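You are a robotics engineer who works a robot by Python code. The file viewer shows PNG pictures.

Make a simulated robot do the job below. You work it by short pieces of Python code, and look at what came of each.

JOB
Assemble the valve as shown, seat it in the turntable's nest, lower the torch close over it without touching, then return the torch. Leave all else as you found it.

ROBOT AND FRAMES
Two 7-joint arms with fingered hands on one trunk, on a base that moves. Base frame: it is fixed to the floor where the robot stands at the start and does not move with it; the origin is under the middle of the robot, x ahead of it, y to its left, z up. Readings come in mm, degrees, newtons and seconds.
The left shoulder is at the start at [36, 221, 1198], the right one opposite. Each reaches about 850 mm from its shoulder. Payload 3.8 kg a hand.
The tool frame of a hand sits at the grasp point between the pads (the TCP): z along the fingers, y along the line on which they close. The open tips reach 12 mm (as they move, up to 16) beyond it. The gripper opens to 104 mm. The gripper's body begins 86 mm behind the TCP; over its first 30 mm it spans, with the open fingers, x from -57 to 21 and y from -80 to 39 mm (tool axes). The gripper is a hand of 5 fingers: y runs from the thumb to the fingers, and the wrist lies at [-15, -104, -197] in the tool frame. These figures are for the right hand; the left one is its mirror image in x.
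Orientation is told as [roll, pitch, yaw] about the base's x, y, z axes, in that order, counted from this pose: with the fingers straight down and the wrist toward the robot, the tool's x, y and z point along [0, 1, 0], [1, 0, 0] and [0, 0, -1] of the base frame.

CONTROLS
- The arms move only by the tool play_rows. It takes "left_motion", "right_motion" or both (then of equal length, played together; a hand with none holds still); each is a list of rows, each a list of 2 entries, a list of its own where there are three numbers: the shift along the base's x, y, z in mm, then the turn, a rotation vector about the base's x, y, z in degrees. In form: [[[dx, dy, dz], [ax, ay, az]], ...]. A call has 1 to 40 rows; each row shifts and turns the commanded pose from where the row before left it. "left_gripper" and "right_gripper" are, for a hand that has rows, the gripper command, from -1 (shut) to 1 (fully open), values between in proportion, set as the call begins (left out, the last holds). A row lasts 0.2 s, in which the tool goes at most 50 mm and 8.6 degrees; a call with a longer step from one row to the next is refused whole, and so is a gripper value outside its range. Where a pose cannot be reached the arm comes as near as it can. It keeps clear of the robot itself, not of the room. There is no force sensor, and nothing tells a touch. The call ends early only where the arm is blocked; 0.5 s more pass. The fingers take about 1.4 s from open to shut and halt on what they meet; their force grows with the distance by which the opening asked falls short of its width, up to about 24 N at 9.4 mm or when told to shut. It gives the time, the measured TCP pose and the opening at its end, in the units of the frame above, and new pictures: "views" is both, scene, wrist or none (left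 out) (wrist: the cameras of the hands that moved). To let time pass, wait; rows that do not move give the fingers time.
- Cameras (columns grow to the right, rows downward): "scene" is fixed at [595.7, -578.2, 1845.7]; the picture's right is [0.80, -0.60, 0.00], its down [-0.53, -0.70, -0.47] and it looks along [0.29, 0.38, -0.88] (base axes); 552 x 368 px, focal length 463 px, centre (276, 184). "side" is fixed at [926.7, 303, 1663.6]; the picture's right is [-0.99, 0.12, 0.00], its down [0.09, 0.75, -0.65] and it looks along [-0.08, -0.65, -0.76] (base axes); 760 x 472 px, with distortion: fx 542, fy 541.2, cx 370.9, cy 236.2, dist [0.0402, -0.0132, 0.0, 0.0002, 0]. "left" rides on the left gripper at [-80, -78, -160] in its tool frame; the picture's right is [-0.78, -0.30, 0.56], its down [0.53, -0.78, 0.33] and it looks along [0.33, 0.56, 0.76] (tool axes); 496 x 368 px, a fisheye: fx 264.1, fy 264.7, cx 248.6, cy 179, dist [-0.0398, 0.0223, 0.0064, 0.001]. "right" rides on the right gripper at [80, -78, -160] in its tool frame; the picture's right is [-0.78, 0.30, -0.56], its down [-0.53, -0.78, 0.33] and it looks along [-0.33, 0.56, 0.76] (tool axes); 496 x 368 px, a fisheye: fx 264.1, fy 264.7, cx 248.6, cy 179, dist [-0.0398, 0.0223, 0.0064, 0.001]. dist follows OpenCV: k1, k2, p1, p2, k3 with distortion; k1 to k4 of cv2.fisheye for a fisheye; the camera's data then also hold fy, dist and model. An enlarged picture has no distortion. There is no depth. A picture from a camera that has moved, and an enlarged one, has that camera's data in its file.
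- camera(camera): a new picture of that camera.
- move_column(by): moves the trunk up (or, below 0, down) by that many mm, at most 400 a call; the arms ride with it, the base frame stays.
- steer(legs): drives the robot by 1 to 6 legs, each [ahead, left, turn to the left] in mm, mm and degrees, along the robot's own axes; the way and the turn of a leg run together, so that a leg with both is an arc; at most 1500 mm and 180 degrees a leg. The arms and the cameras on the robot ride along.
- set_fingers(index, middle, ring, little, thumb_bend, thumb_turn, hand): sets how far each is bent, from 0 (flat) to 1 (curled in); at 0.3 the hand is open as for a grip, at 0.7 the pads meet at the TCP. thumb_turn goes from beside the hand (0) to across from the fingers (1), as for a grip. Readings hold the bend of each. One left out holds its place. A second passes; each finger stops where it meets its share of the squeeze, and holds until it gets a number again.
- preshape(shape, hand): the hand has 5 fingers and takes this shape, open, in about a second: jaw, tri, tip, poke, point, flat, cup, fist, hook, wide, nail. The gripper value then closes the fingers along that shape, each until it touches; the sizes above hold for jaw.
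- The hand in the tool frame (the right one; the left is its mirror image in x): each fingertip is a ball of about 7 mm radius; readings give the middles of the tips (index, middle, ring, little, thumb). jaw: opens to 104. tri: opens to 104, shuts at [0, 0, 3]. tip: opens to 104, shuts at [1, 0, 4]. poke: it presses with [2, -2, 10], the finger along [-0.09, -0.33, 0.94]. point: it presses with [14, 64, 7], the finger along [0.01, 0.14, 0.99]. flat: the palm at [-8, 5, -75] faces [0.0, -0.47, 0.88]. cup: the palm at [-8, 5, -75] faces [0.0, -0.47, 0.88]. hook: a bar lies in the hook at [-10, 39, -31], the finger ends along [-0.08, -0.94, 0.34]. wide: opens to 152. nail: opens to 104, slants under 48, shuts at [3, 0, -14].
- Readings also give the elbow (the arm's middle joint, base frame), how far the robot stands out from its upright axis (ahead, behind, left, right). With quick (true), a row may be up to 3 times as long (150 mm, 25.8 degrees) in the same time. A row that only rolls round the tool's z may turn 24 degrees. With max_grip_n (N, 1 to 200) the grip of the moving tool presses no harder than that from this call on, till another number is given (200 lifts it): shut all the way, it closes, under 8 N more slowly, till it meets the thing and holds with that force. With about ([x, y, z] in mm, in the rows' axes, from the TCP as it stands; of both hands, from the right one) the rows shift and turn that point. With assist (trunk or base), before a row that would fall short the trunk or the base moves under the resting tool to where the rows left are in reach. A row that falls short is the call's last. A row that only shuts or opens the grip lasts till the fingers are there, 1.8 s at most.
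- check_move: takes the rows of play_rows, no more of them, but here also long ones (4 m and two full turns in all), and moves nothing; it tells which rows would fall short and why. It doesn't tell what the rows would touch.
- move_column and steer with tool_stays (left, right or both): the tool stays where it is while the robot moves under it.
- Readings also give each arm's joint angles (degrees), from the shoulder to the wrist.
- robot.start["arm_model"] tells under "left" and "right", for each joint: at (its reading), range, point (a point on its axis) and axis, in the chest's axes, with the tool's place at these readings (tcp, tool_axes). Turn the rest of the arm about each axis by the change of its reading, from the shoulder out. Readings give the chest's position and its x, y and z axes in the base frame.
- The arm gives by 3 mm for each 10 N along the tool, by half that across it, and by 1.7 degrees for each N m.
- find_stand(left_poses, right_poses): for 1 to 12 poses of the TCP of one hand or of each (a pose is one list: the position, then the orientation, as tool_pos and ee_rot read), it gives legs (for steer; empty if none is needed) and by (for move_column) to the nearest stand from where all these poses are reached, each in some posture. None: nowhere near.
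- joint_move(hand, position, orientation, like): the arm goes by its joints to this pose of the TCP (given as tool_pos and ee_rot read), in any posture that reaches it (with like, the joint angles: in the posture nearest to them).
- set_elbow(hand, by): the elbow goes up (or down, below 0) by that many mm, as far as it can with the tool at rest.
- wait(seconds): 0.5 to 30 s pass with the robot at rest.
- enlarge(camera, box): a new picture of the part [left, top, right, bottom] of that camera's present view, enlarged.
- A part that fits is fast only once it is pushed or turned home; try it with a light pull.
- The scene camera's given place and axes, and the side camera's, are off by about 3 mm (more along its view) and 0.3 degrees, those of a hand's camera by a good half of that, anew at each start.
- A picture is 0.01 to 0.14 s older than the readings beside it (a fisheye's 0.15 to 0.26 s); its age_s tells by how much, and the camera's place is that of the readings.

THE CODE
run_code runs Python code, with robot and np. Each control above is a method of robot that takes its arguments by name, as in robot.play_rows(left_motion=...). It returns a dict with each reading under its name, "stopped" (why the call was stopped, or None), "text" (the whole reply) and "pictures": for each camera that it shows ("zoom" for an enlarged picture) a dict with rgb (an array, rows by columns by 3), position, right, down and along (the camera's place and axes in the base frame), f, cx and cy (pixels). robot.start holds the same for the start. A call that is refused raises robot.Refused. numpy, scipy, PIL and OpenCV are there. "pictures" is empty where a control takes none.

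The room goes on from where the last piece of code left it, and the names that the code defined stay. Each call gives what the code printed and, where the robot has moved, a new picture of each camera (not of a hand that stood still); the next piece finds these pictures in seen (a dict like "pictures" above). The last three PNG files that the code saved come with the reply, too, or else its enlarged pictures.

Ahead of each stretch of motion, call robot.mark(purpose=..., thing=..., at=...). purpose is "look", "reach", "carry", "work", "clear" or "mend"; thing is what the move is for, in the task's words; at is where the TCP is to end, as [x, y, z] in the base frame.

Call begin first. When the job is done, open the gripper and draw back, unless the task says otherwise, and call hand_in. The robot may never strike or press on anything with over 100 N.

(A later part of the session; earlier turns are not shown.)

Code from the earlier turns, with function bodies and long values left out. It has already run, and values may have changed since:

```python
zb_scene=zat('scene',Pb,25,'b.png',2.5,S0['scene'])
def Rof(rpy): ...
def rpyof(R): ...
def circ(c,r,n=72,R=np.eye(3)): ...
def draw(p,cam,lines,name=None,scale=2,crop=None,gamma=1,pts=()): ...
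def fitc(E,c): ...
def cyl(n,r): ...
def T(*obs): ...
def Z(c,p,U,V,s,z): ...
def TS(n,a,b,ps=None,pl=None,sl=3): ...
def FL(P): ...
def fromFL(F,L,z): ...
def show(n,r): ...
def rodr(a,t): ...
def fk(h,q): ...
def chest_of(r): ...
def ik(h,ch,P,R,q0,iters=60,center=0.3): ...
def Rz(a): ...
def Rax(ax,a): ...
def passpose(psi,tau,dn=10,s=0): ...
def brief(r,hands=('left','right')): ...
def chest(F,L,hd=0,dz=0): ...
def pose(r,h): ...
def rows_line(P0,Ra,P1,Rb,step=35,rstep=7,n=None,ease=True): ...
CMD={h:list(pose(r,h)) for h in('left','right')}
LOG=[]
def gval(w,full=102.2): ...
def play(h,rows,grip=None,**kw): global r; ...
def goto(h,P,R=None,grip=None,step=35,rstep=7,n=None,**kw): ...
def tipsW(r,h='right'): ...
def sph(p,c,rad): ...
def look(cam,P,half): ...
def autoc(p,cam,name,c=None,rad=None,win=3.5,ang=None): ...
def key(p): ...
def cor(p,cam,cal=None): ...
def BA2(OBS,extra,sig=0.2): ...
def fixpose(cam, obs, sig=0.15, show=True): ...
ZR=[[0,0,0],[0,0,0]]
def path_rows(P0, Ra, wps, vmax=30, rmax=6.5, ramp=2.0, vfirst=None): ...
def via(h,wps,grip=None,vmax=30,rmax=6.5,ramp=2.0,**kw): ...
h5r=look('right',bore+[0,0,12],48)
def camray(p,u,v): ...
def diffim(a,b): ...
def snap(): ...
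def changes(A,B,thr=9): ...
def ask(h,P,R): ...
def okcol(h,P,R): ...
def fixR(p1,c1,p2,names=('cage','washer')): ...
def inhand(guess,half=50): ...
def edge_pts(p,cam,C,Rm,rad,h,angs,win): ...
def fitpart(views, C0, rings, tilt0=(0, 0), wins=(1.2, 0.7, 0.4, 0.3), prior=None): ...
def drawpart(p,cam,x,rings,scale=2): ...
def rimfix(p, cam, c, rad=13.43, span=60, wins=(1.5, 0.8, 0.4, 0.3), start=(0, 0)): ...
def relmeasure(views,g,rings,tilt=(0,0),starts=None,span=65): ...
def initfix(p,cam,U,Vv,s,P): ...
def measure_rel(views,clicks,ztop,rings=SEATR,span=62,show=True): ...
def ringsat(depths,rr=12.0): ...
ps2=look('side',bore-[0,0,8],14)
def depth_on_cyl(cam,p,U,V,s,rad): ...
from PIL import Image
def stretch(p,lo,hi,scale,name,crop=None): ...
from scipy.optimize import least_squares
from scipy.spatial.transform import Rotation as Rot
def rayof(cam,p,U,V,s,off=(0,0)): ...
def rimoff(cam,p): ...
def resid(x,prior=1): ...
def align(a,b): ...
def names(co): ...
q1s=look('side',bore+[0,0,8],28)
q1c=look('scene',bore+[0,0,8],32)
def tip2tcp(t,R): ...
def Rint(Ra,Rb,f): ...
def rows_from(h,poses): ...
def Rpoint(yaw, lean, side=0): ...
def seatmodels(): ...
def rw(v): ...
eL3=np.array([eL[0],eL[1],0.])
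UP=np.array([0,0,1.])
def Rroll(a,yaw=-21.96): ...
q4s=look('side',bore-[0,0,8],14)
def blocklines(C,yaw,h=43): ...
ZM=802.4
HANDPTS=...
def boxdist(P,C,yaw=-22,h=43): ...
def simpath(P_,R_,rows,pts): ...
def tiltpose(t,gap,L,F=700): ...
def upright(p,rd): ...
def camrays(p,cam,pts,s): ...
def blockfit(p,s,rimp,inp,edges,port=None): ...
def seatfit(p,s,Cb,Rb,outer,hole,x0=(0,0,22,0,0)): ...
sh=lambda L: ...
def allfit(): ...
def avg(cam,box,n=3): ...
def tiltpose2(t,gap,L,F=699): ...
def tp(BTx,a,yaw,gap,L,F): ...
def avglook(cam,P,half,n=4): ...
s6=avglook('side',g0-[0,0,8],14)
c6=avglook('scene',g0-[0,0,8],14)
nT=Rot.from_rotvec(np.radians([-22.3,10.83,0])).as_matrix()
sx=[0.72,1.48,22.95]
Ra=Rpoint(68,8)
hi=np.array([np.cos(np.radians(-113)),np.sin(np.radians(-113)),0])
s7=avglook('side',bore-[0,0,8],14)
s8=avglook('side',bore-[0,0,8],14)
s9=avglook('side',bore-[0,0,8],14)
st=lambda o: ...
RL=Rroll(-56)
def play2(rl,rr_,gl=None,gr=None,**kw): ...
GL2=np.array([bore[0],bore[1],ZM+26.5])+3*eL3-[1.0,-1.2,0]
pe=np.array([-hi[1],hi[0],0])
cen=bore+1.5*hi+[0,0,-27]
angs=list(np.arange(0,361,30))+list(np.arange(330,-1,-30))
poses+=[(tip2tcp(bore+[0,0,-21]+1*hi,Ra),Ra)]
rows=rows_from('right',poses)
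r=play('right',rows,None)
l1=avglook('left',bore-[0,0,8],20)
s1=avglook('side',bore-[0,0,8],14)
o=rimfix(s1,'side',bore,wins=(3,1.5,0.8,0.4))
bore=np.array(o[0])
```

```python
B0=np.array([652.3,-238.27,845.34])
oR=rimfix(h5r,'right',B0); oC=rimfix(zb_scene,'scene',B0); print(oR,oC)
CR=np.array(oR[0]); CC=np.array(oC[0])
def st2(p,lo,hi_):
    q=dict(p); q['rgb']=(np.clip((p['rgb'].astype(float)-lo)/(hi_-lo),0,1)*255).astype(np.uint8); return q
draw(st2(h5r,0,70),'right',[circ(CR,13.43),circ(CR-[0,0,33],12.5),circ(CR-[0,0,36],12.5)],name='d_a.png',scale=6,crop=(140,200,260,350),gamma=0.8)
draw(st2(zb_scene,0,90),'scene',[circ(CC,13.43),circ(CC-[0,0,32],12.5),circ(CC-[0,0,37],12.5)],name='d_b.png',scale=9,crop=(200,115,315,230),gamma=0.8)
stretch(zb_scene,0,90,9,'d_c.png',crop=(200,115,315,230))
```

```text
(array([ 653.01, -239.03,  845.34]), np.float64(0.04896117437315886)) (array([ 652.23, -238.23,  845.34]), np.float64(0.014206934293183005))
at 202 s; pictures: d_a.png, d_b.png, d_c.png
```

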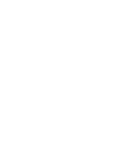

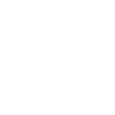

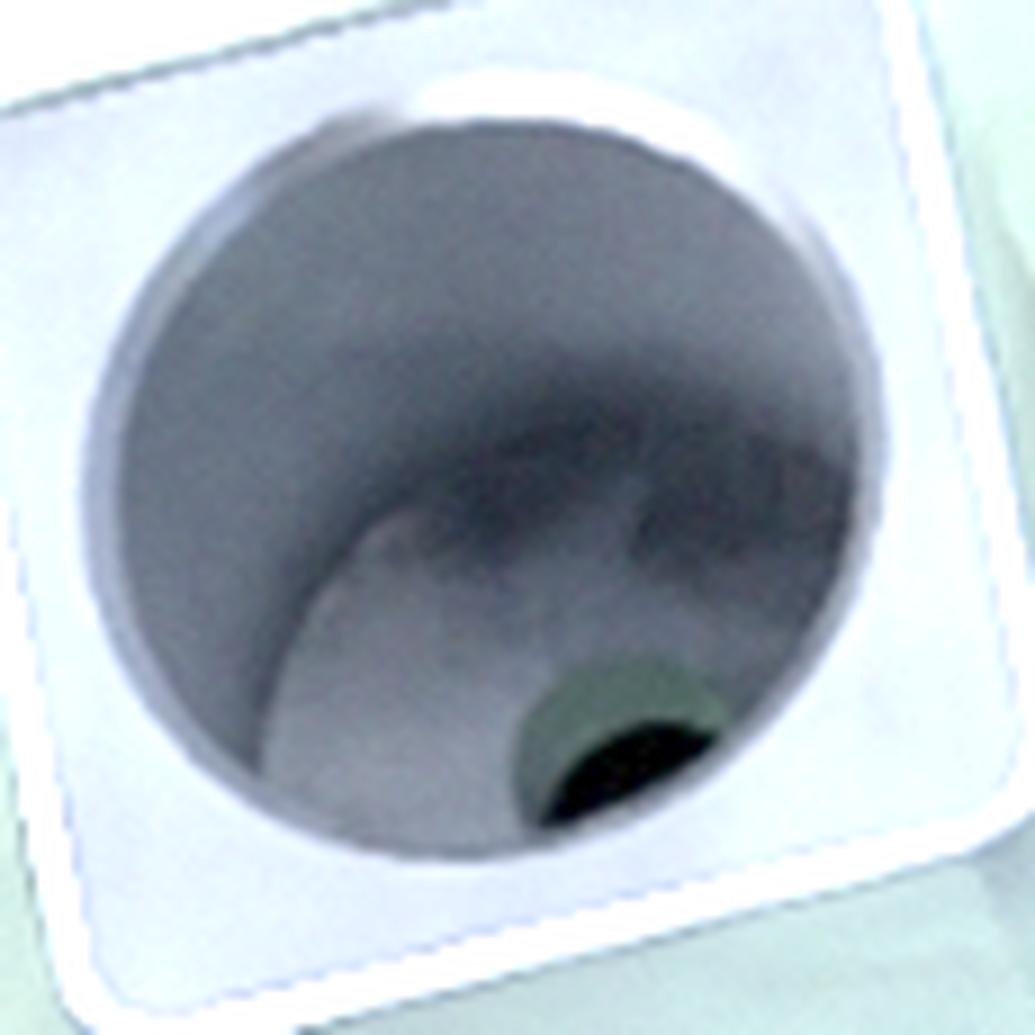

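```python
cv=lambda L:[(u+200*9,v+115*9) for u,v in L]
fl_pts=cv([(262,770),(275,670),(320,580),(385,515)]); it=cv([(512,770),(535,705),(590,667),(650,657),(710,675),(740,712)]); ib=cv([(540,822),(590,755),(660,722),(712,735)])
ch_in=cv([(118,480),(165,310),(300,175),(500,118),(680,160),(800,270),(858,440)])
def ringres(pts,z,rad,off):
    o,D=camrays(zb_scene,'scene',pts,9); W=o+D*((CC[2]-z-o[2])/D[:,2])[:,None]
    return np.hypot(*(W[:,:2]-CC[:2]-off).T)-rad
f=lambda x:np.r_[ringres(ch_in,0.9,x[4],x[2:4]),ringres(fl_pts,x[0],x[4],x[2:4]),ringres(it,x[0],x[1],x[2:4]),ringres(ib,42.9,x[1],x[2:4]),0.1*x[2:4]]
s_=least_squares(f,[34,4,0,0,12.5]); print(np.round(s_.x,2),np.round(s_.fun,2))
draw(st2(h5r,0,70),'right',[circ(CR,13.43),circ(CR-[0,0,33],12.5),circ(CR-[0,0,36],12.5)],name='d_a.png',scale=6,crop=(840,1200,1560,2100),gamma=0.8)
```

```text
[34.34  4.   -0.08  0.06 12.45] [-0.15  0.13  0.1  -0.08 -0.17 -0.23 -0.1  -0.07  0.22  0.28  0.07 -0.2  -0.15 -0.23 -0.09  0.24  0.33  0.11 -0.13  0.11  0.   -0.01  0.01]
at 202 s; pictures: d_a.png
```

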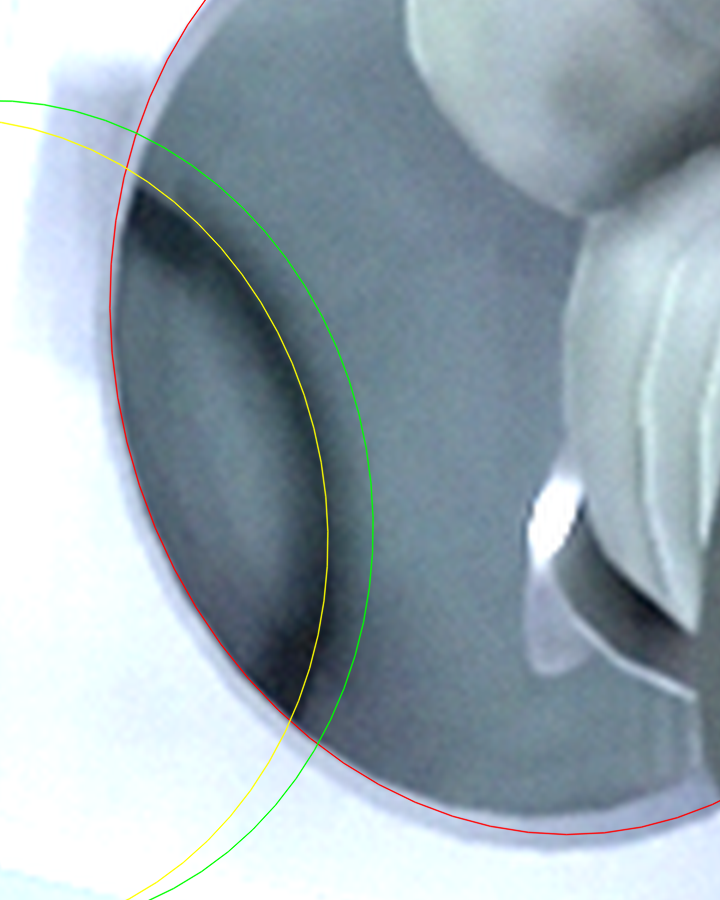

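```python
from scipy.ndimage import map_coordinates, gaussian_filter
def sample(p,cam,W):
    pc=cor(p,cam); d=W-np.array(pc['position']); zz=d@np.array(pc['along'])
    u=pc['cx']+pc['f']*(d@np.array(pc['right']))/zz; v=pc['cy']+pc['f']*(d@np.array(pc['down']))/zz
    return np.stack([map_coordinates(p['rgb'][...,c].astype(float),[v,u],order=1) for c in range(3)],-1)
def blockyaw(p,cam,C,y0=-22):
    # from the far (-L) top edge and the +F... use the sharpest of the straight edges
    best=[]
    for side in (0,1,2,3):
        sc=[]; ys=np.arange(y0-5,y0+5.01,0.1)
        for y in ys:
            Rb=Rz(y+90*side); t=np.linspace(-12,12,49); d=np.arange(15.2,18,0.04)
            W=C+np.stack([d[:,None]+0*t,0*d[:,None]+t,np.full((len(d),len(t)),-0.3)],-1)@Rb.T
            prof=sample(p,cam,W).mean((1,2)); sc.append(np.sum(np.diff(prof)**2))
        best.append((round(float(ys[int(np.argmax(sc))]),1),round(float(max(sc)))))
    return best
def seatplane(p,cam,C,dyaw=0,half=13,res=30):
    Rr=Rz(dyaw); n_=Rr@nT; C2=C+Rr@np.array([sx[0],sx[1],-sx[2]])
    g=(np.arange(int(2*half*res))-half*res)/res; X,Y=np.meshgrid(g,-g)
    return sample(p,cam,C2+np.stack([X,Y,0*X],-1)@n_.T)
def edge(p,cam,C,dyaw,azs):
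    Rr=Rz(dyaw); n_=Rr@nT; C2=C+Rr@np.array([sx[0],sx[1],-sx[2]]); out=[]
    for az in azs:
        a_=np.radians(az+np.linspace(-3,3,13)); rr_=np.arange(10.8,12.9,0.02)
        W=C2+np.stack([rr_[:,None]*np.cos(a_),rr_[:,None]*np.sin(a_),0*rr_[:,None]*a_],-1)@n_.T
        I=sample(p,cam,W).mean(1); prof=gaussian_filter(I[:,2]-0.0*I[:,0],2); g=np.abs(np.gradient(prof)); k=np.argmax(g)
        out.append(round(float(rr_[k]),2))
    return out
pics=[('ps2',ps2,[652.36,-238.2]),('q1s',q1s,[652.36,-238.2]),('q4s',q4s,[647.31,-255.56]),('s6',s6,[654.82,-234.44]),('s7',s7,[654.82,-234.44]),('s8',s8,[654.82,-234.44]),('s9',s9,[654.82,-234.6]),('s1',s1,[653.15,-239.94])]
for nm,p,c in pics:
    C=np.array(rimfix(p,'side',np.array(c+[845.34]))[0]); by=blockyaw(p,'side',C); y=np.median([b_[0] for b_ in by])
    print(nm,np.round(C[:2],2),by,edge(p,'side',C,y+22,[-72,-78,-90,-110,-130,-145,-155,-162]))
```

```text
ps2 [ 652.35 -238.2 ] [(-22.2, 60), (-21.8, 273), (-21.4, 236), (-22.0, 825)] [12.0, 12.08, 12.4, 12.28, 12.34, 11.84, 11.86, 11.86]
q1s [ 652.47 -238.52] [(-21.9, 129), (-22.0, 85), (-22.5, 145), (-21.9, 34)] [11.7, 11.74, 11.92, 12.04, 12.12, 12.12, 12.18, 12.2]
q4s [ 647.32 -255.64] [(-23.5, 232), (-23.7, 164), (-23.7, 632), (-27.0, 6)] [11.94, 11.94, 11.56, 12.18, 11.48, 11.46, 11.44, 11.44]
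s6 [ 654.82 -234.44] [(-20.8, 548), (-20.9, 250), (-19.6, 34), (-20.9, 60)] [12.04, 12.06, 12.04, 12.04, 12.02, 12.0, 11.52, 11.94]
s7 [ 654.76 -234.62] [(-21.0, 206), (-20.6, 131), (-20.8, 547), (-17.8, 53)] [11.88, 11.92, 12.38, 11.9, 10.86, 12.02, 11.76, 11.76]
s8 [ 654.79 -234.62] [(-21.1, 165), (-20.7, 187), (-20.8, 562), (-20.9, 48)] [11.86, 11.5, 11.12, 10.86, 11.72, 11.38, 11.74, 11.74]
s9 [ 654.7 -234.9] [(-21.0, 360), (-20.6, 157), (-20.8, 563), (-20.6, 51)] [11.84, 11.6, 10.88, 12.14, 11.06, 11.32, 11.66, 11.68]
s1 [ 653.15 -239.94] [(-22.9, 165), (-22.5, 131), (-22.6, 572), (-25.4, 26)] [11.34, 11.96, 11.64, 10.88, 12.6, 11.76, 11.76, 11.76]
at 202 s; pictures: none, as the robot has not moved
```

```python
robot.mark(purpose='mend',thing='white seat',at=[float(v) for v in tip2tcp(bore+[0,0,22]+8*eL3,Ra)])
tips_=[bore+[0,0,-16],bore+[0,0,-6],bore+[0,0,6],bore+[0,0,16]+3*eL3,bore+[0,0,22]+12*eL3]
r=play('right',rows_from('right',[(tip2tcp(t,Ra),Ra) for t in tips_]),None)
r7=avglook('right',bore-[0,0,12],22); s10=avglook('side',bore-[0,0,8],14); l7=avglook('left',bore-[0,0,8],20)
stretch(r7,5,120,2.5,'d_a.png'); stretch(l7,5,140,2.5,'d_b.png'); stretch(s10,5,140,2,'d_c.png')
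```

```text
t 203.9 stop None | cmd [ 647.71 -292.28  883.93] [-0.58 16.05 67.96] | read [ 647.9 -294.9  883.4] [-0.5, 16.2, 68.1] gap 95.7
 tips [[13.0, 61.6, 1.0], [-9.9, -7.0, -58.5], [-25.2, -9.6, -62.4], [-37.8, -10.3, -66.8], [17.2, 30.4, -26.9]] q [33.2, 49.8, -52.5, 97.2, 72.4, -70.7, -56.2]
at 204 s; pictures: scene, right, side, d_a.png, d_b.png, d_c.png
```

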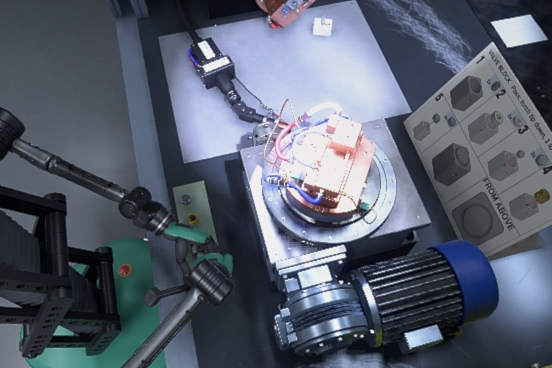

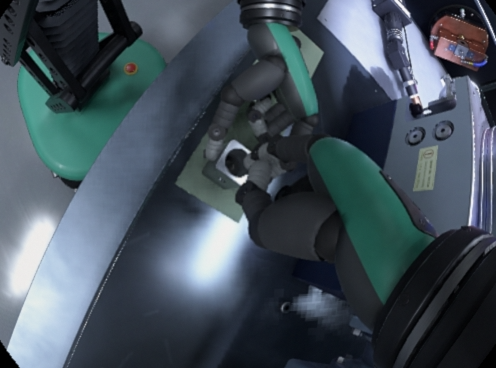

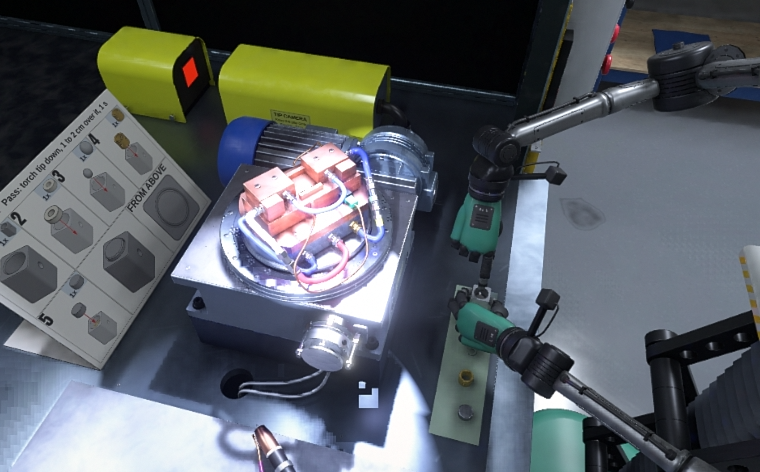

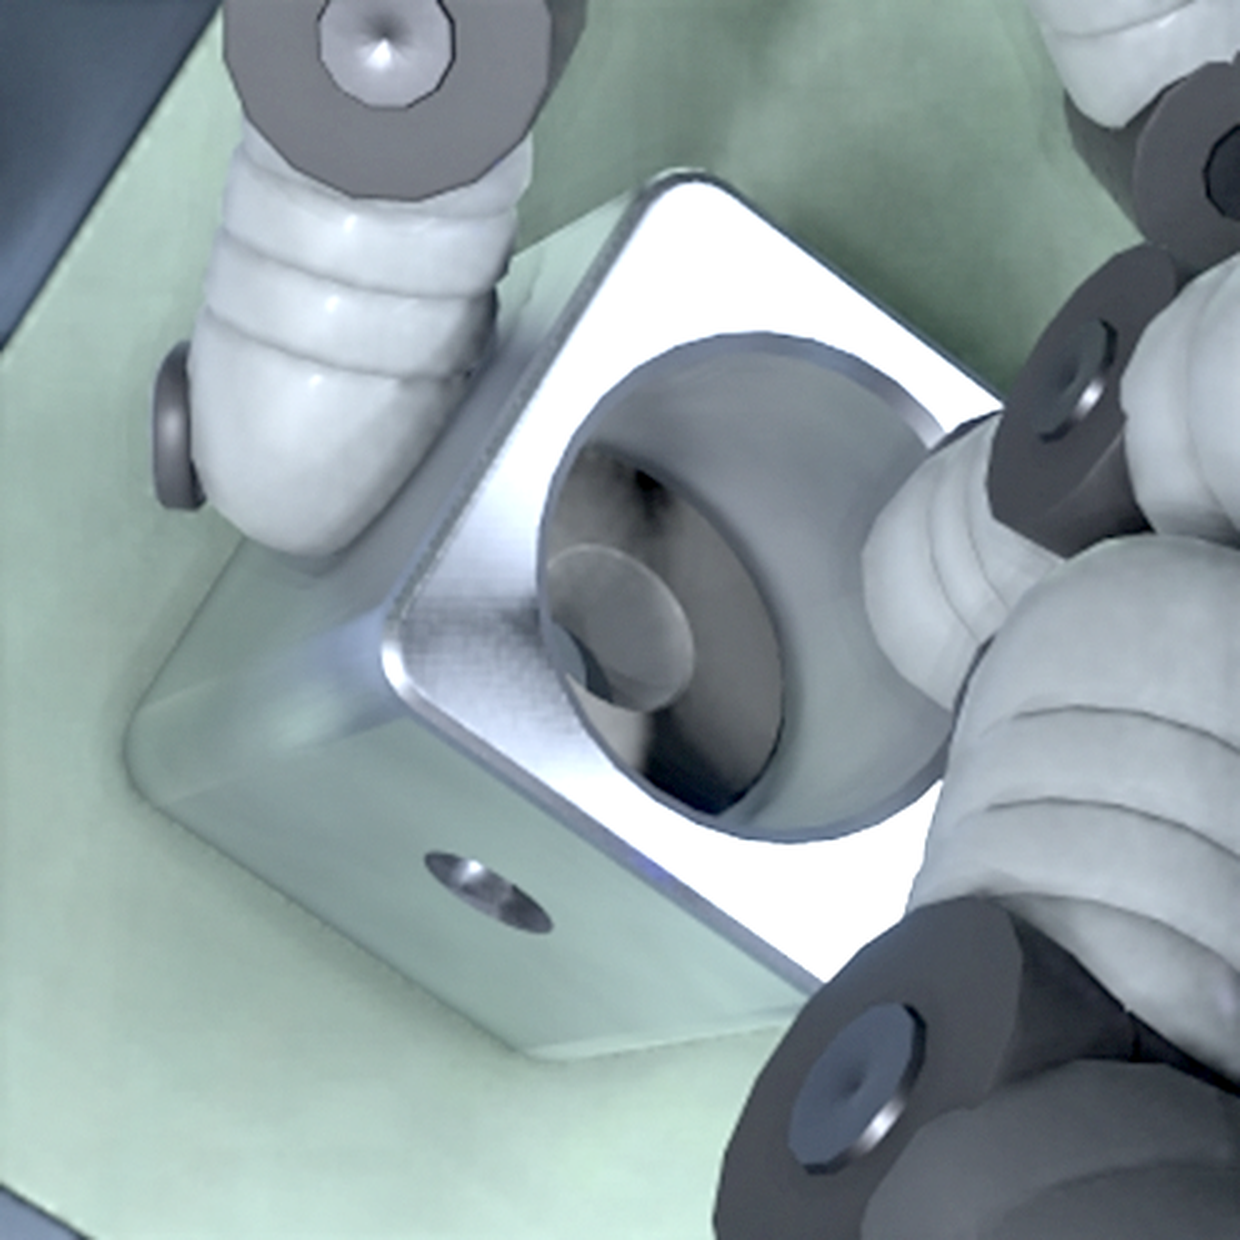

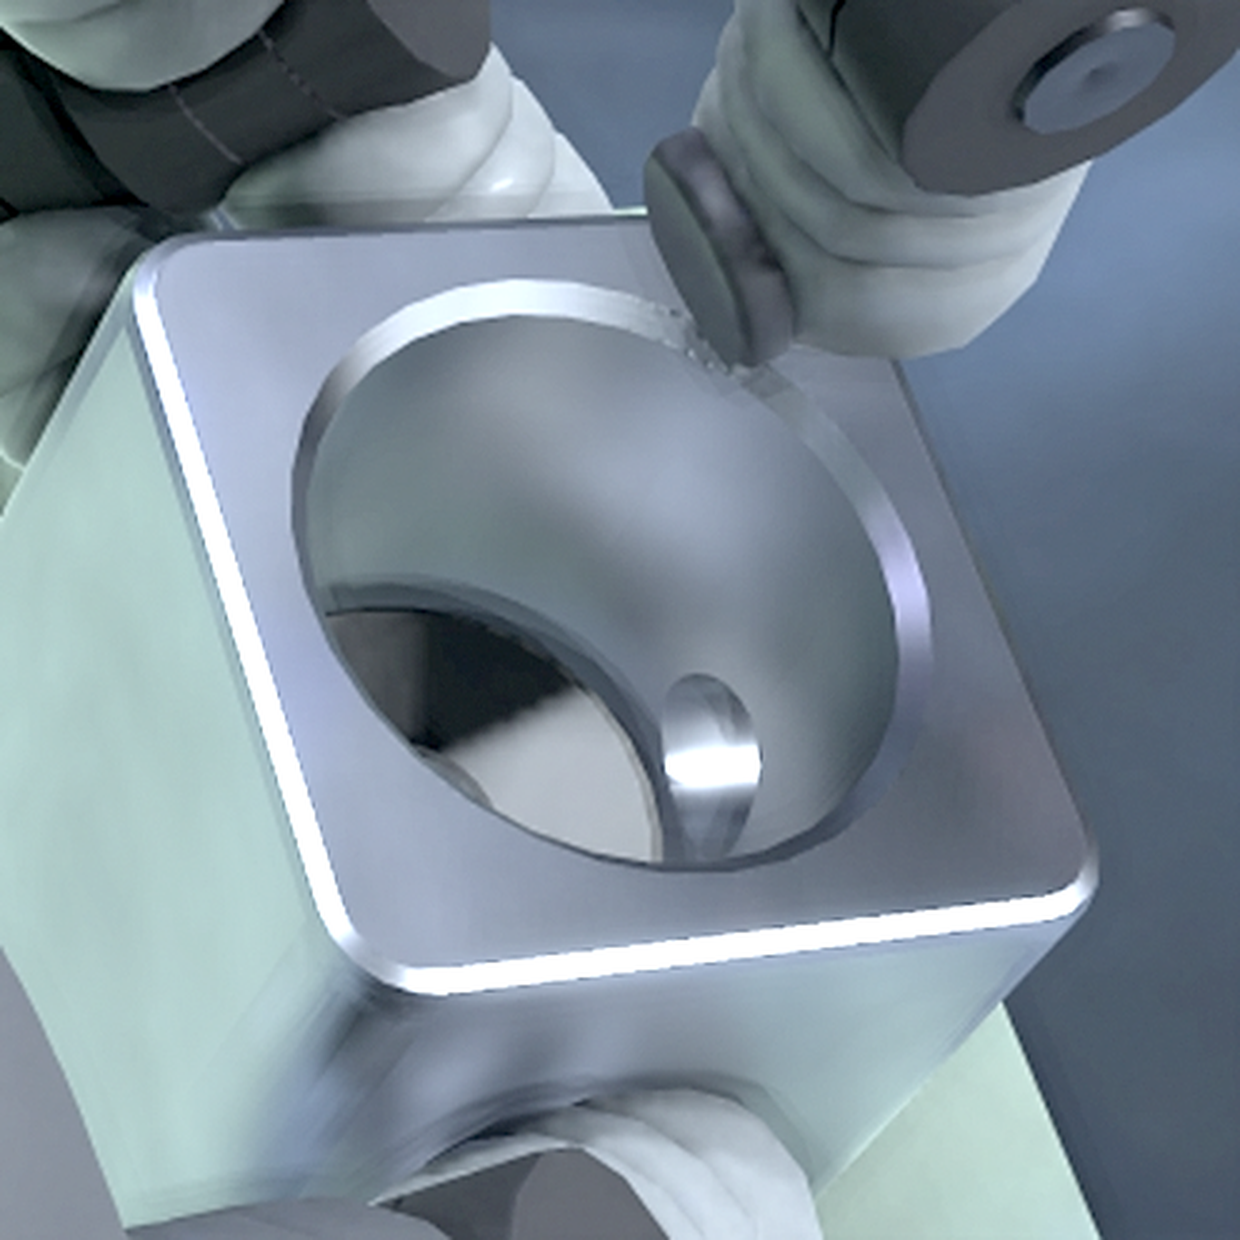

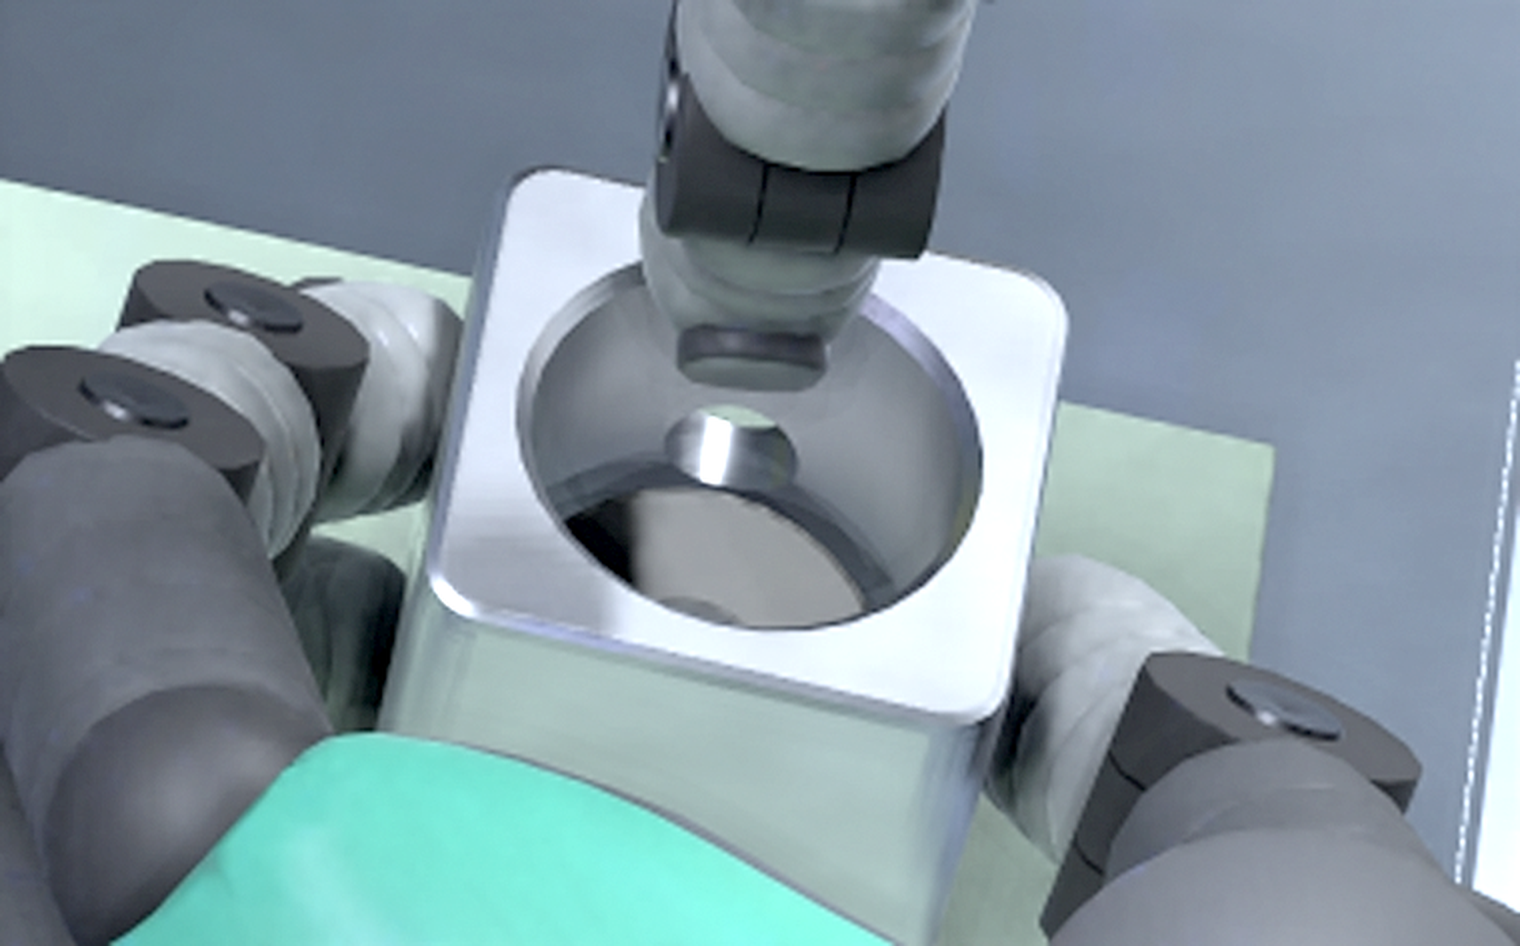

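```python
def multifit(views,ro=11.8,rh=5.0,th=8.05):
    def f(x):
        n=Rot.from_rotvec(np.radians([x[3],x[4],0])).apply([0,0,1]); C=np.array([x[0],x[1],-x[2]]); out=[]; O=np.zeros(3)
        for i,v in enumerate(views):
            off=x[5+2*i:7+2*i]
            def on(pts,C,n,rad):
                if not pts: return []
                o,D=camrays(v['p'],v['cam'],pts,v['s']); o=o-bore-np.array([off[0],off[1],0]); W=o+D*(((C-o)@n)/(D@n))[:,None]
                return list(np.linalg.norm(W-C,axis=1)-rad)
            out+=on(v['rim'],O,UP,13.39)+on(v['outer'],C-0.2*n,n,ro)+on(v['hole'],C,n,rh+v.get('hc',0.2))+on(v.get('bot'),C-(th-0.3)*n,n,rh)
        out+=list(0.3*(C-4*n)[:2])
        return out
    s_=least_squares(f,[0,0,23,-20,10]+[0,0]*len(views)); x=s_.x
    n=Rot.from_rotvec(np.radians([x[3],x[4],0])).apply([0,0,1]); C=np.array([x[0],x[1],-x[2]]); t=np.arccos(n[2])
    cov=np.linalg.inv(s_.jac.T@s_.jac)*np.mean(s_.fun**2)
    print(np.round(x,2),np.round(np.sqrt(np.diag(cov))[:5],2),round(np.sqrt(np.mean(s_.fun**2)),3))
    print('tilt',np.degrees(t).round(1),'az',np.degrees(np.arctan2(-n[1],-n[0])).round(1),'mid',(C-4*n).round(2),'C',round(x[2]+8*np.cos(t)-12*np.sin(t),2),'A',round(x[2]+8*np.cos(t)+12*np.sin(t),2))
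    return x
VR=dict(p=r7,cam='right',s=2.5,rim=[(538,590),(552,490),(600,400),(680,345),(760,332),(860,355),(930,415),(900,812),(790,843),(690,815),(610,745),(560,670)],outer=[(590,452),(650,472),(710,520),(760,590),(783,680),(778,745),(750,790),(717,815)],hole=[(550,565),(590,545),(635,556),(675,598),(693,650),(682,693),(650,711),(610,703)],bot=[(553,622),(575,645),(587,685)],hc=0.3)
VL=dict(p=l7,cam='left',s=2.5,rim=[(293,500),(325,385),(410,305),(530,280),(650,300),(830,425),(905,540),(933,660),(800,855),(690,872),(560,840),(440,770),(350,665)],outer=[(328,613),(400,610),(470,622),(540,652),(600,700),(645,770),(663,830),(662,862)],hole=[(415,747),(460,768),(492,805)],hc=0.1)
VS=dict(p=s10,cam='side',s=2,rim=[(517,410),(540,330),(620,270),(900,305),(965,385),(983,465),(940,570),(860,618),(770,630),(660,603),(570,530)],outer=[(567,520),(610,499),(670,488),(730,493),(790,520),(840,566),(866,610)],hole=[(670,600),(705,599),(742,620)],hc=0.1)
x=None; multifit([VR,VL,VS]); multifit([VR,VS]); multifit([VR])
```

```text
[  0.68   1.3   23.26 -21.25  12.59   0.36   2.73  -1.02   4.19   0.45   2.55] [0.1  0.09 0.13 0.66 0.93] 0.217
tilt 24.7 az -120.6 mid [ -0.17  -0.14 -26.89] C 25.51 A 35.54
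[  0.69   1.34  23.35 -21.23  12.77   0.39   2.73   0.43   2.5 ] [0.13 0.11 0.17 0.8  1.09] 0.244
tilt 24.8 az -121.0 mid [ -0.17  -0.09 -26.98] C 25.58 A 35.64
[ -0.27   0.9   21.2  -21.56  12.65   0.43   2.7 ] [0.64 0.37 1.53 0.95 1.3 ] 0.285
tilt 25.0 az -120.4 mid [ -1.12  -0.56 -24.82] C 23.38 A 33.52
at 204 s; pictures: none, as the robot has not moved
```

```python
bore=bore+[0.4,2.6,0]
print(q1c['rgb'].shape)
stretch(q1c,5,120,12,'d_a.png',crop=(230,150,320,240))
stretch(c6,5,100,6,'d_b.png',crop=(165,90,345,270))
```

```text
(368, 552, 3)
at 204 s; pictures: d_a.png, d_b.png
```

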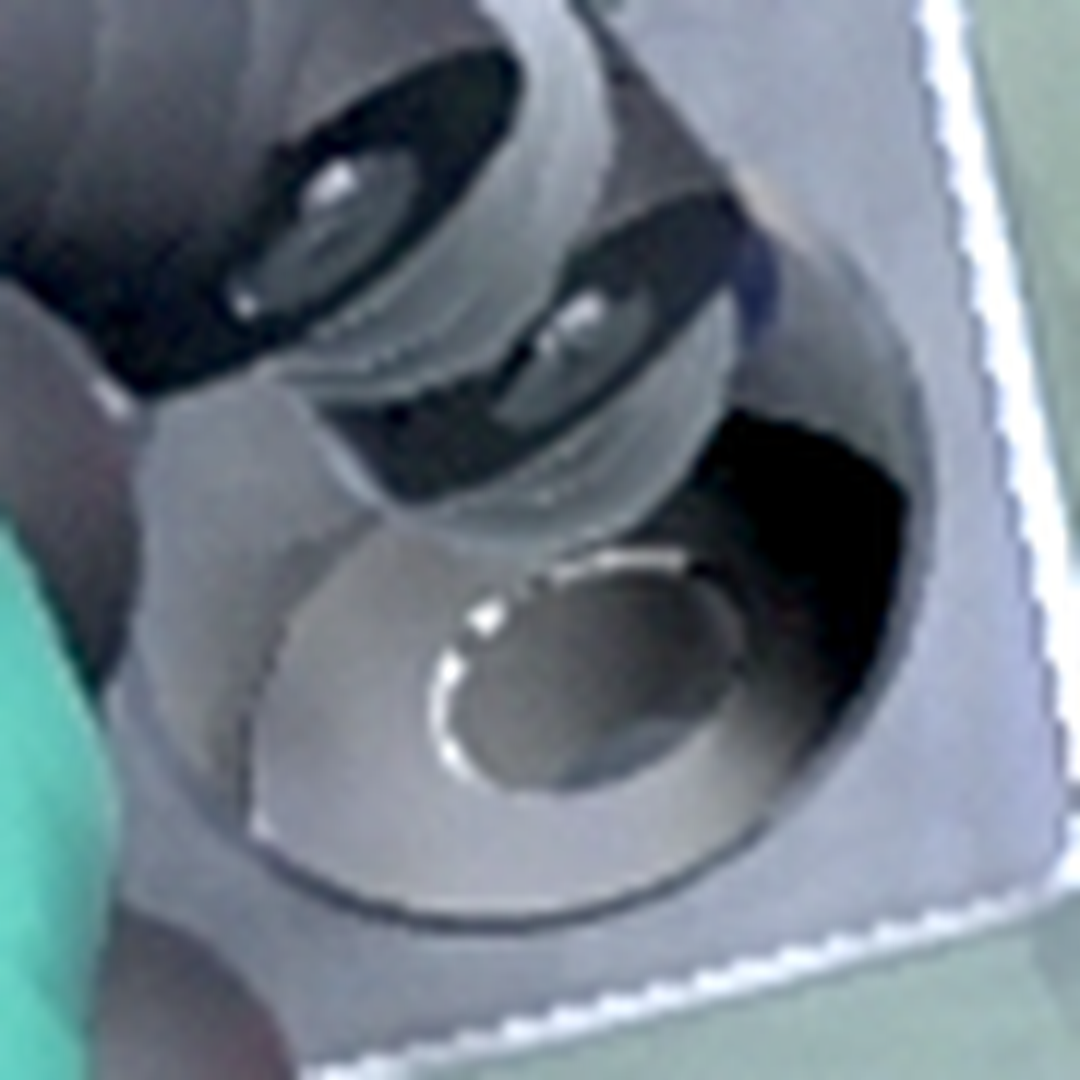

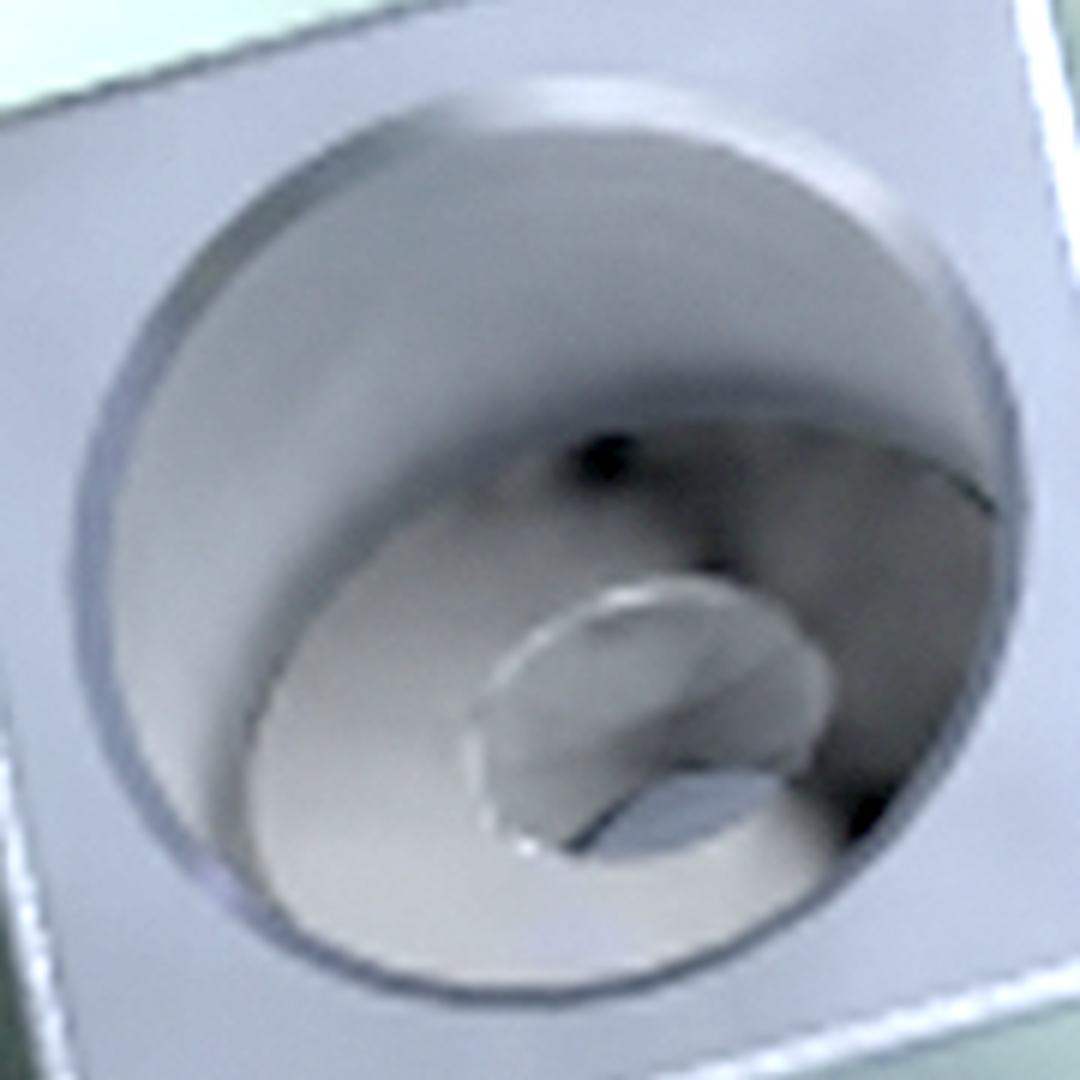

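```python
TIPL=np.array([-14.6,64.7,-1.5]); fdl=np.array([-0.01,0.14,0.99])
def RpointL(yaw,lean):
    Rb=Rof([0,0,0]); Rb=align(Rb@fdl,[0,0,-1])@Rb
    return Rz(yaw)@Rot.from_rotvec(np.radians([0,lean,0])).as_matrix()@Rb
RaL=RpointL(-117,-3); print(rpyof(RaL),RaL@fdl)
PhL=bore+[0,0,16]-RaL@TIPL
cL,RcL=CMD['left']
posesL=[(cL-8*RcL[:,2],RcL),(cL-22*RcL[:,2],RcL)]
n=16
for i in range(1,n+1):
    f=i/n; f=0.8*f+0.2*(0.5-0.5*np.cos(np.pi*f))
    posesL.append(((1-f)**2*(cL-30*RcL[:,2])+2*f*(1-f)*(cL-85*RcL[:,2]+UP*12)+f*f*PhL,Rint(RcL,RaL,f)))
rowsL=rows_from('left',posesL); print(max(np.linalg.norm(x_[1]) for x_ in rowsL))
op=HANDPTS['tri'].copy(); op[:3,1]=[33,33,-33]; op[:,0]*=-1
print([(float(a_),float(b_)) for a_,b_ in simpath(cL,RcL,rowsL,op)])
rowsR=[rw(-eL3*d+[0,0,z]) for d,z in((6,3),(14,4),(18,4),(14,2),(6,1))]
print(robot.check_move(left_motion=rowsL+[rw([0,0,-55])],right_motion=rowsR+[ZR]*(len(rowsL)+1-len(rowsR)))['text'][:400])
out=ik('left',chest_of(r),PhL,RaL,np.array(r['left_joint angles'])); print(np.round(out[0]),[np.round(FL(p_)) for p_ in out[3][3:]],np.round(FL(PhL+RaL@[58,0,-60])))
```

```text
[   0.58    5.05 -116.96] [-0.02 -0.05 -1.  ]
7.593682219839997
[(14.0, 8.0), (22.0, 8.0), (32.0, 12.0), (38.0, 14.0), (42.0, 18.0), (45.0, 21.0), (47.0, 23.0), (50.0, 26.0), (52.0, 27.0), (53.0, 28.0), (55.0, 28.0), (56.0, 27.0), (56.0, 26.0), (57.0, 24.0), (57.0, 21.0), (56.0, 18.0), (53.0, 15.0), (49.0, 13.0)]
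every row is in reach
left fingertips at the last pose, as now bent (base frame): [[679.0, -203.0, 806.0], [693.0, -210.0, 806.0], [717.0, -199.0, 877.0], [728.0, -204.0, 882.0], [705.0, -168.0, 812.0]]
right fingertips at the last pose, as now bent (base frame): [[637.0, -288.0, 881.0], [639.0, -342.0, 956.0], [653.0, -348.0, 961.0], [664.0, -353.0, 966.0], [625.0, -307.0, 915.0]]
[ 48.  13. -74.  74.  71. -58. -46.] [array([ 542.,  432., 1131.]), array([ 616.,  359., 1099.]), array([ 736.,  173., 1071.]), array([ 733.,  144., 1025.])] [772.  77. 926.]
at 204 s; pictures: scene, side
```

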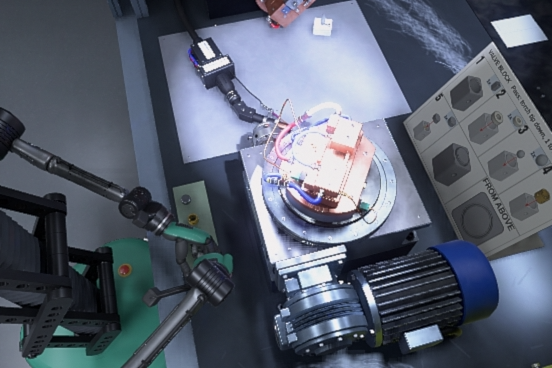

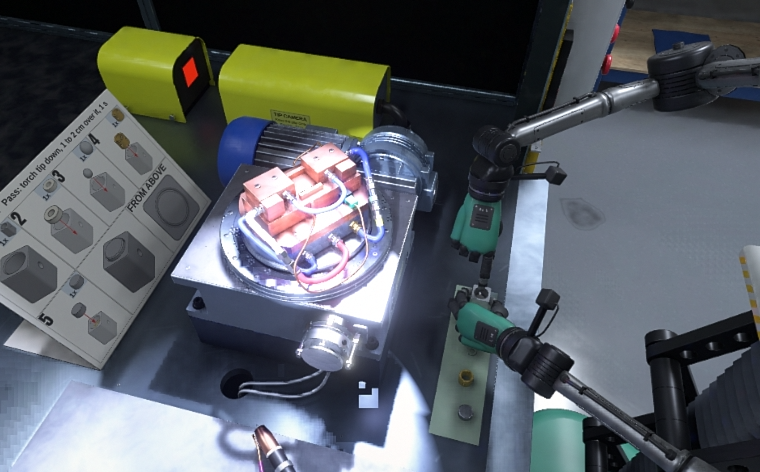

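```python
import inspect,time
print(CMD, bore, hi, TIPL, PhL, rpyof(RaL))
print(np.round(np.array(rowsL),1).tolist()); print(np.round(np.array(rowsR),1).tolist())
```

```text
{'left': [array([ 654.29, -234.54,  828.9 ]), array([[ 0.21,  0.93, -0.31],
       [ 0.52, -0.37, -0.77],
       [-0.83,  0.  , -0.56]])], 'right': [array([ 647.71, -292.28,  883.93]), array([[-0.93,  0.36, -0.09],
       [ 0.37,  0.89, -0.26],
       [-0.01, -0.28, -0.96]])]} [ 653.55 -237.34  845.34] [-0.39 -0.92  0.  ] [-14.6  64.7  -1.5] [ 695.85 -186.42  865.69] [   0.58    5.05 -116.96]
[[[2.5, 6.2, 4.5], [0.0, 0.0, 0.0]], [[4.3, 10.8, 7.8], [0.0, 0.0, 0.0]], [[4.2, 10.4, 8.7], [1.4, -3.0, -4.6]], [[1.9, 4.2, 4.2], [1.5, -3.2, -4.9]], [[2.0, 4.0, 4.0], [1.6, -3.4, -5.3]], [[2.1, 3.8, 3.7], [1.7, -3.6, -5.5]], [[2.2, 3.5, 3.3], [1.8, -3.8, -5.8]], [[2.2, 3.1, 2.9], [1.8, -3.9, -6.0]], [[2.2, 2.6, 2.3], [1.9, -4.0, -6.1]], [[2.3, 2.0, 1.7], [1.9, -4.0, -6.2]], [[2.2, 1.5, 1.1], [1.9, -4.0, -6.2]], [[2.2, 0.9, 0.4], [1.9, -4.0, -6.1]], [[2.1, 0.3, -0.2], [1.8, -3.9, -6.0]], [[2.0, -0.2, -0.7], [1.8, -3.8, -5.8]], [[1.9, -0.7, -1.2], [1.7, -3.6, -5.5]], [[1.8, -1.1, -1.6], [1.6, -3.4, -5.3]], [[1.7, -1.4, -2.0], [1.5, -3.2, -4.9]], [[1.6, -1.6, -2.2], [1.4, -3.0, -4.6]]]
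[[[-2.2, -5.6, 3.0], [0.0, 0.0, 0.0]], [[-5.2, -13.0, 4.0], [0.0, 0.0, 0.0]], [[-6.7, -16.7, 4.0], [0.0, 0.0, 0.0]], [[-5.2, -13.0, 2.0], [0.0, 0.0, 0.0]], [[-2.2, -5.6, 1.0], [0.0, 0.0, 0.0]]]
at 204 s; pictures: none, as the robot has not moved
```

```python
robot.mark(purpose='mend',thing='tilted seat in the valve block',at=[float(v) for v in PhL])
r=play('left',[ZR],grip=gval(50))
r=play2(rowsL,rowsR)
r=robot.preshape(shape='point',hand='left')
print(np.round(tipsW(r,'left'),1), r['left_tool_pos'])
ps=look('scene',bore+[0,0,5],45); Image.fromarray(ps['rgb']).save('a.png')
pd=look('side',bore+[0,0,5],45); Image.fromarray(pd['rgb']).save('b.png')
pr=look('right',bore+[0,0,0],35); Image.fromarray(pr['rgb']).save('c.png')
```

```text
t 205.6 stop None | cmd [ 654.29 -234.54  828.9 ] [-56.     0.   -21.96] | read [ 654.9 -235.5  828.7] [-56.1, -0.1, -21.8] gap 50.5
 tips [[-8.9, 31.6, 4.1], [9.3, 31.4, 3.5], [25.2, -6.6, -56.4], [36.3, -8.3, -63.0], [0.4, -33.9, 2.9]] q [-1.0, 1.8, -37.1, 79.4, 36.4, -16.8, 28.2]
left cmd [ 695.9 -186.4  865.7] [   0.6    5.  -117. ] read [696.1, -186.4, 866.3] [0.5, 5.3, -116.9] gap 50.5
right cmd [ 626.  -346.1  897.9] [-0.6 16.  68. ] read [628.2, -349.5, 897.5] [-0.5, 16.2, 68.1] gap 95.7
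t 209.6 stopped None
[[ 653.3 -239.9  861.6]
 [ 705.5 -188.4  918.7]
 [ 720.7 -192.2  924.7]
 [ 729.7 -198.9  929.2]
 [ 664.3 -210.   889.7]] [695.9, -186.4, 866.2]
at 211 s; pictures: scene, right, left, side, a.png, b.png, c.png
```

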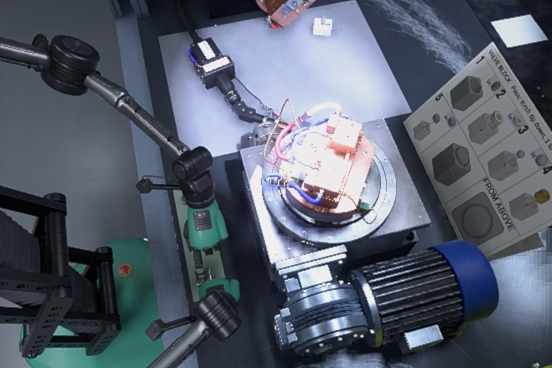

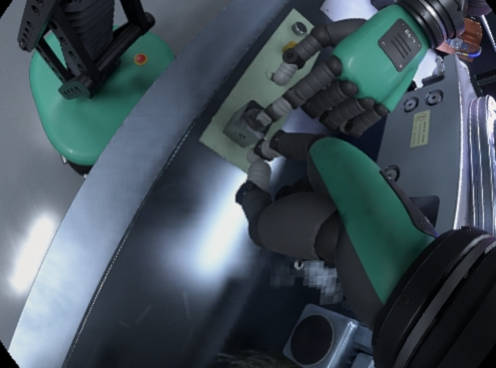

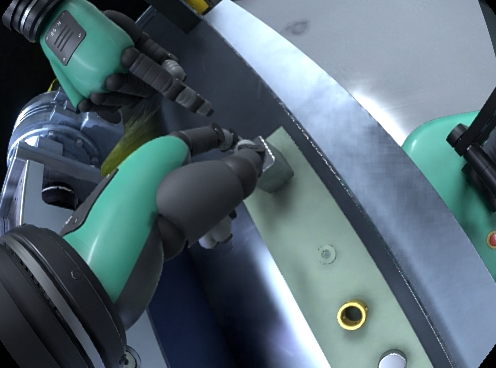

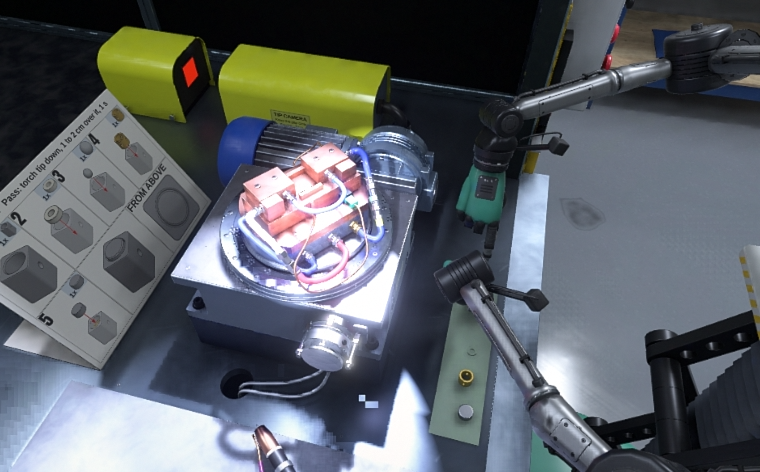

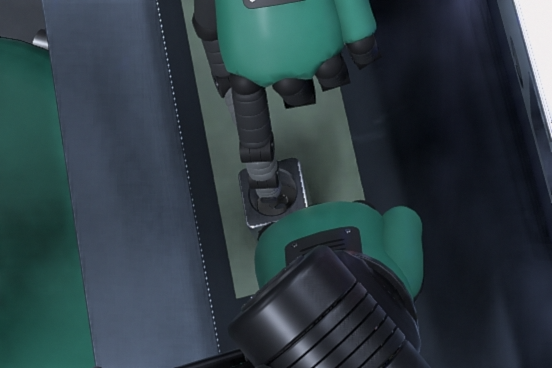

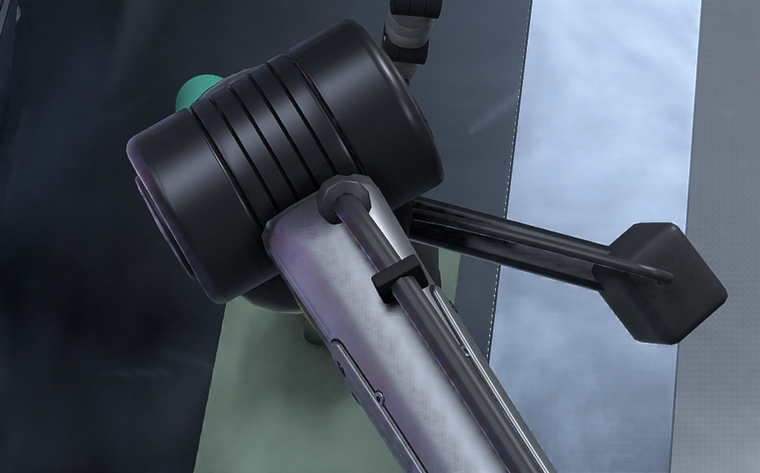

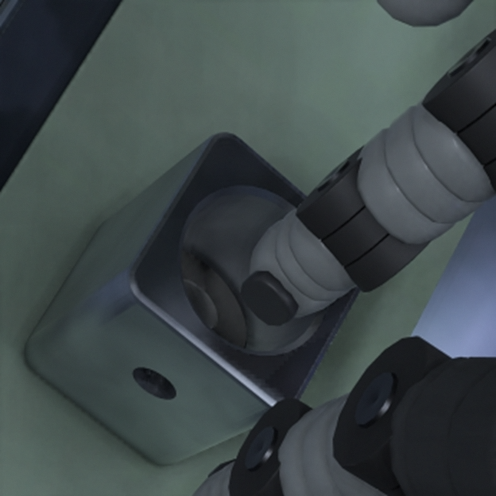

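```python
for l in LOG[-8:]: print(l[0],np.round(l[1],1),np.round(l[2],1))
pr=avglook('right',bore,30,4); ps=avglook('scene',bore,30,4); pl=avglook('left',bore,30,3)
for p,cam in ((pr,'right'),(ps,'scene'),(pl,'left')):
    try: print(cam,rimfix(p,cam,bore))
    except Exception as e: print(cam,e)
tl=tipsW(r,'left')[0]
draw(pr,'right',blocklines(bore,-22.7)+[circ(bore,13.5)],'a.png',scale=1.8,gamma=0.6,pts=[tl])
draw(ps,'scene',blocklines(bore,-22.7)+[circ(bore,13.5)],'b.png',scale=1.8,gamma=0.6,pts=[tl])
draw(pl,'left',blocklines(bore,-22.7)+[circ(bore,13.5)],'c.png',scale=1.8,gamma=0.6,pts=[tl])
```

```text
left [ 655.9 -231.7  828.9] [ 657.1 -233.4  828.4]
left [ 654.3 -234.5  828.9] [ 654.8 -235.7  829.1]
left [ 654.3 -234.5  828.9] [ 654.5 -235.9  828.9]
right [ 642.4 -303.9  845.7] [ 642.9 -304.8  846. ]
right [ 638.1 -314.   840.7] [ 641.6 -311.5  844.4]
right [ 642.7 -302.   840.9] [ 645.3 -300.   845.2]
right [ 647.7 -292.3  883.9] [ 647.9 -294.9  883.4]
left [ 654.3 -234.5  828.9] [ 654.9 -235.5  828.7]
right (array([ 652.48, -237.24,  845.34]), np.float64(0.026098339641527152))
scene (array([ 653.51, -237.32,  845.34]), np.float64(0.013045447434130643))
left (array([ 653.2 , -237.26,  845.34]), np.float64(0.07674454728759261))
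at 211 s; pictures: a.png, b.png, c.png
```

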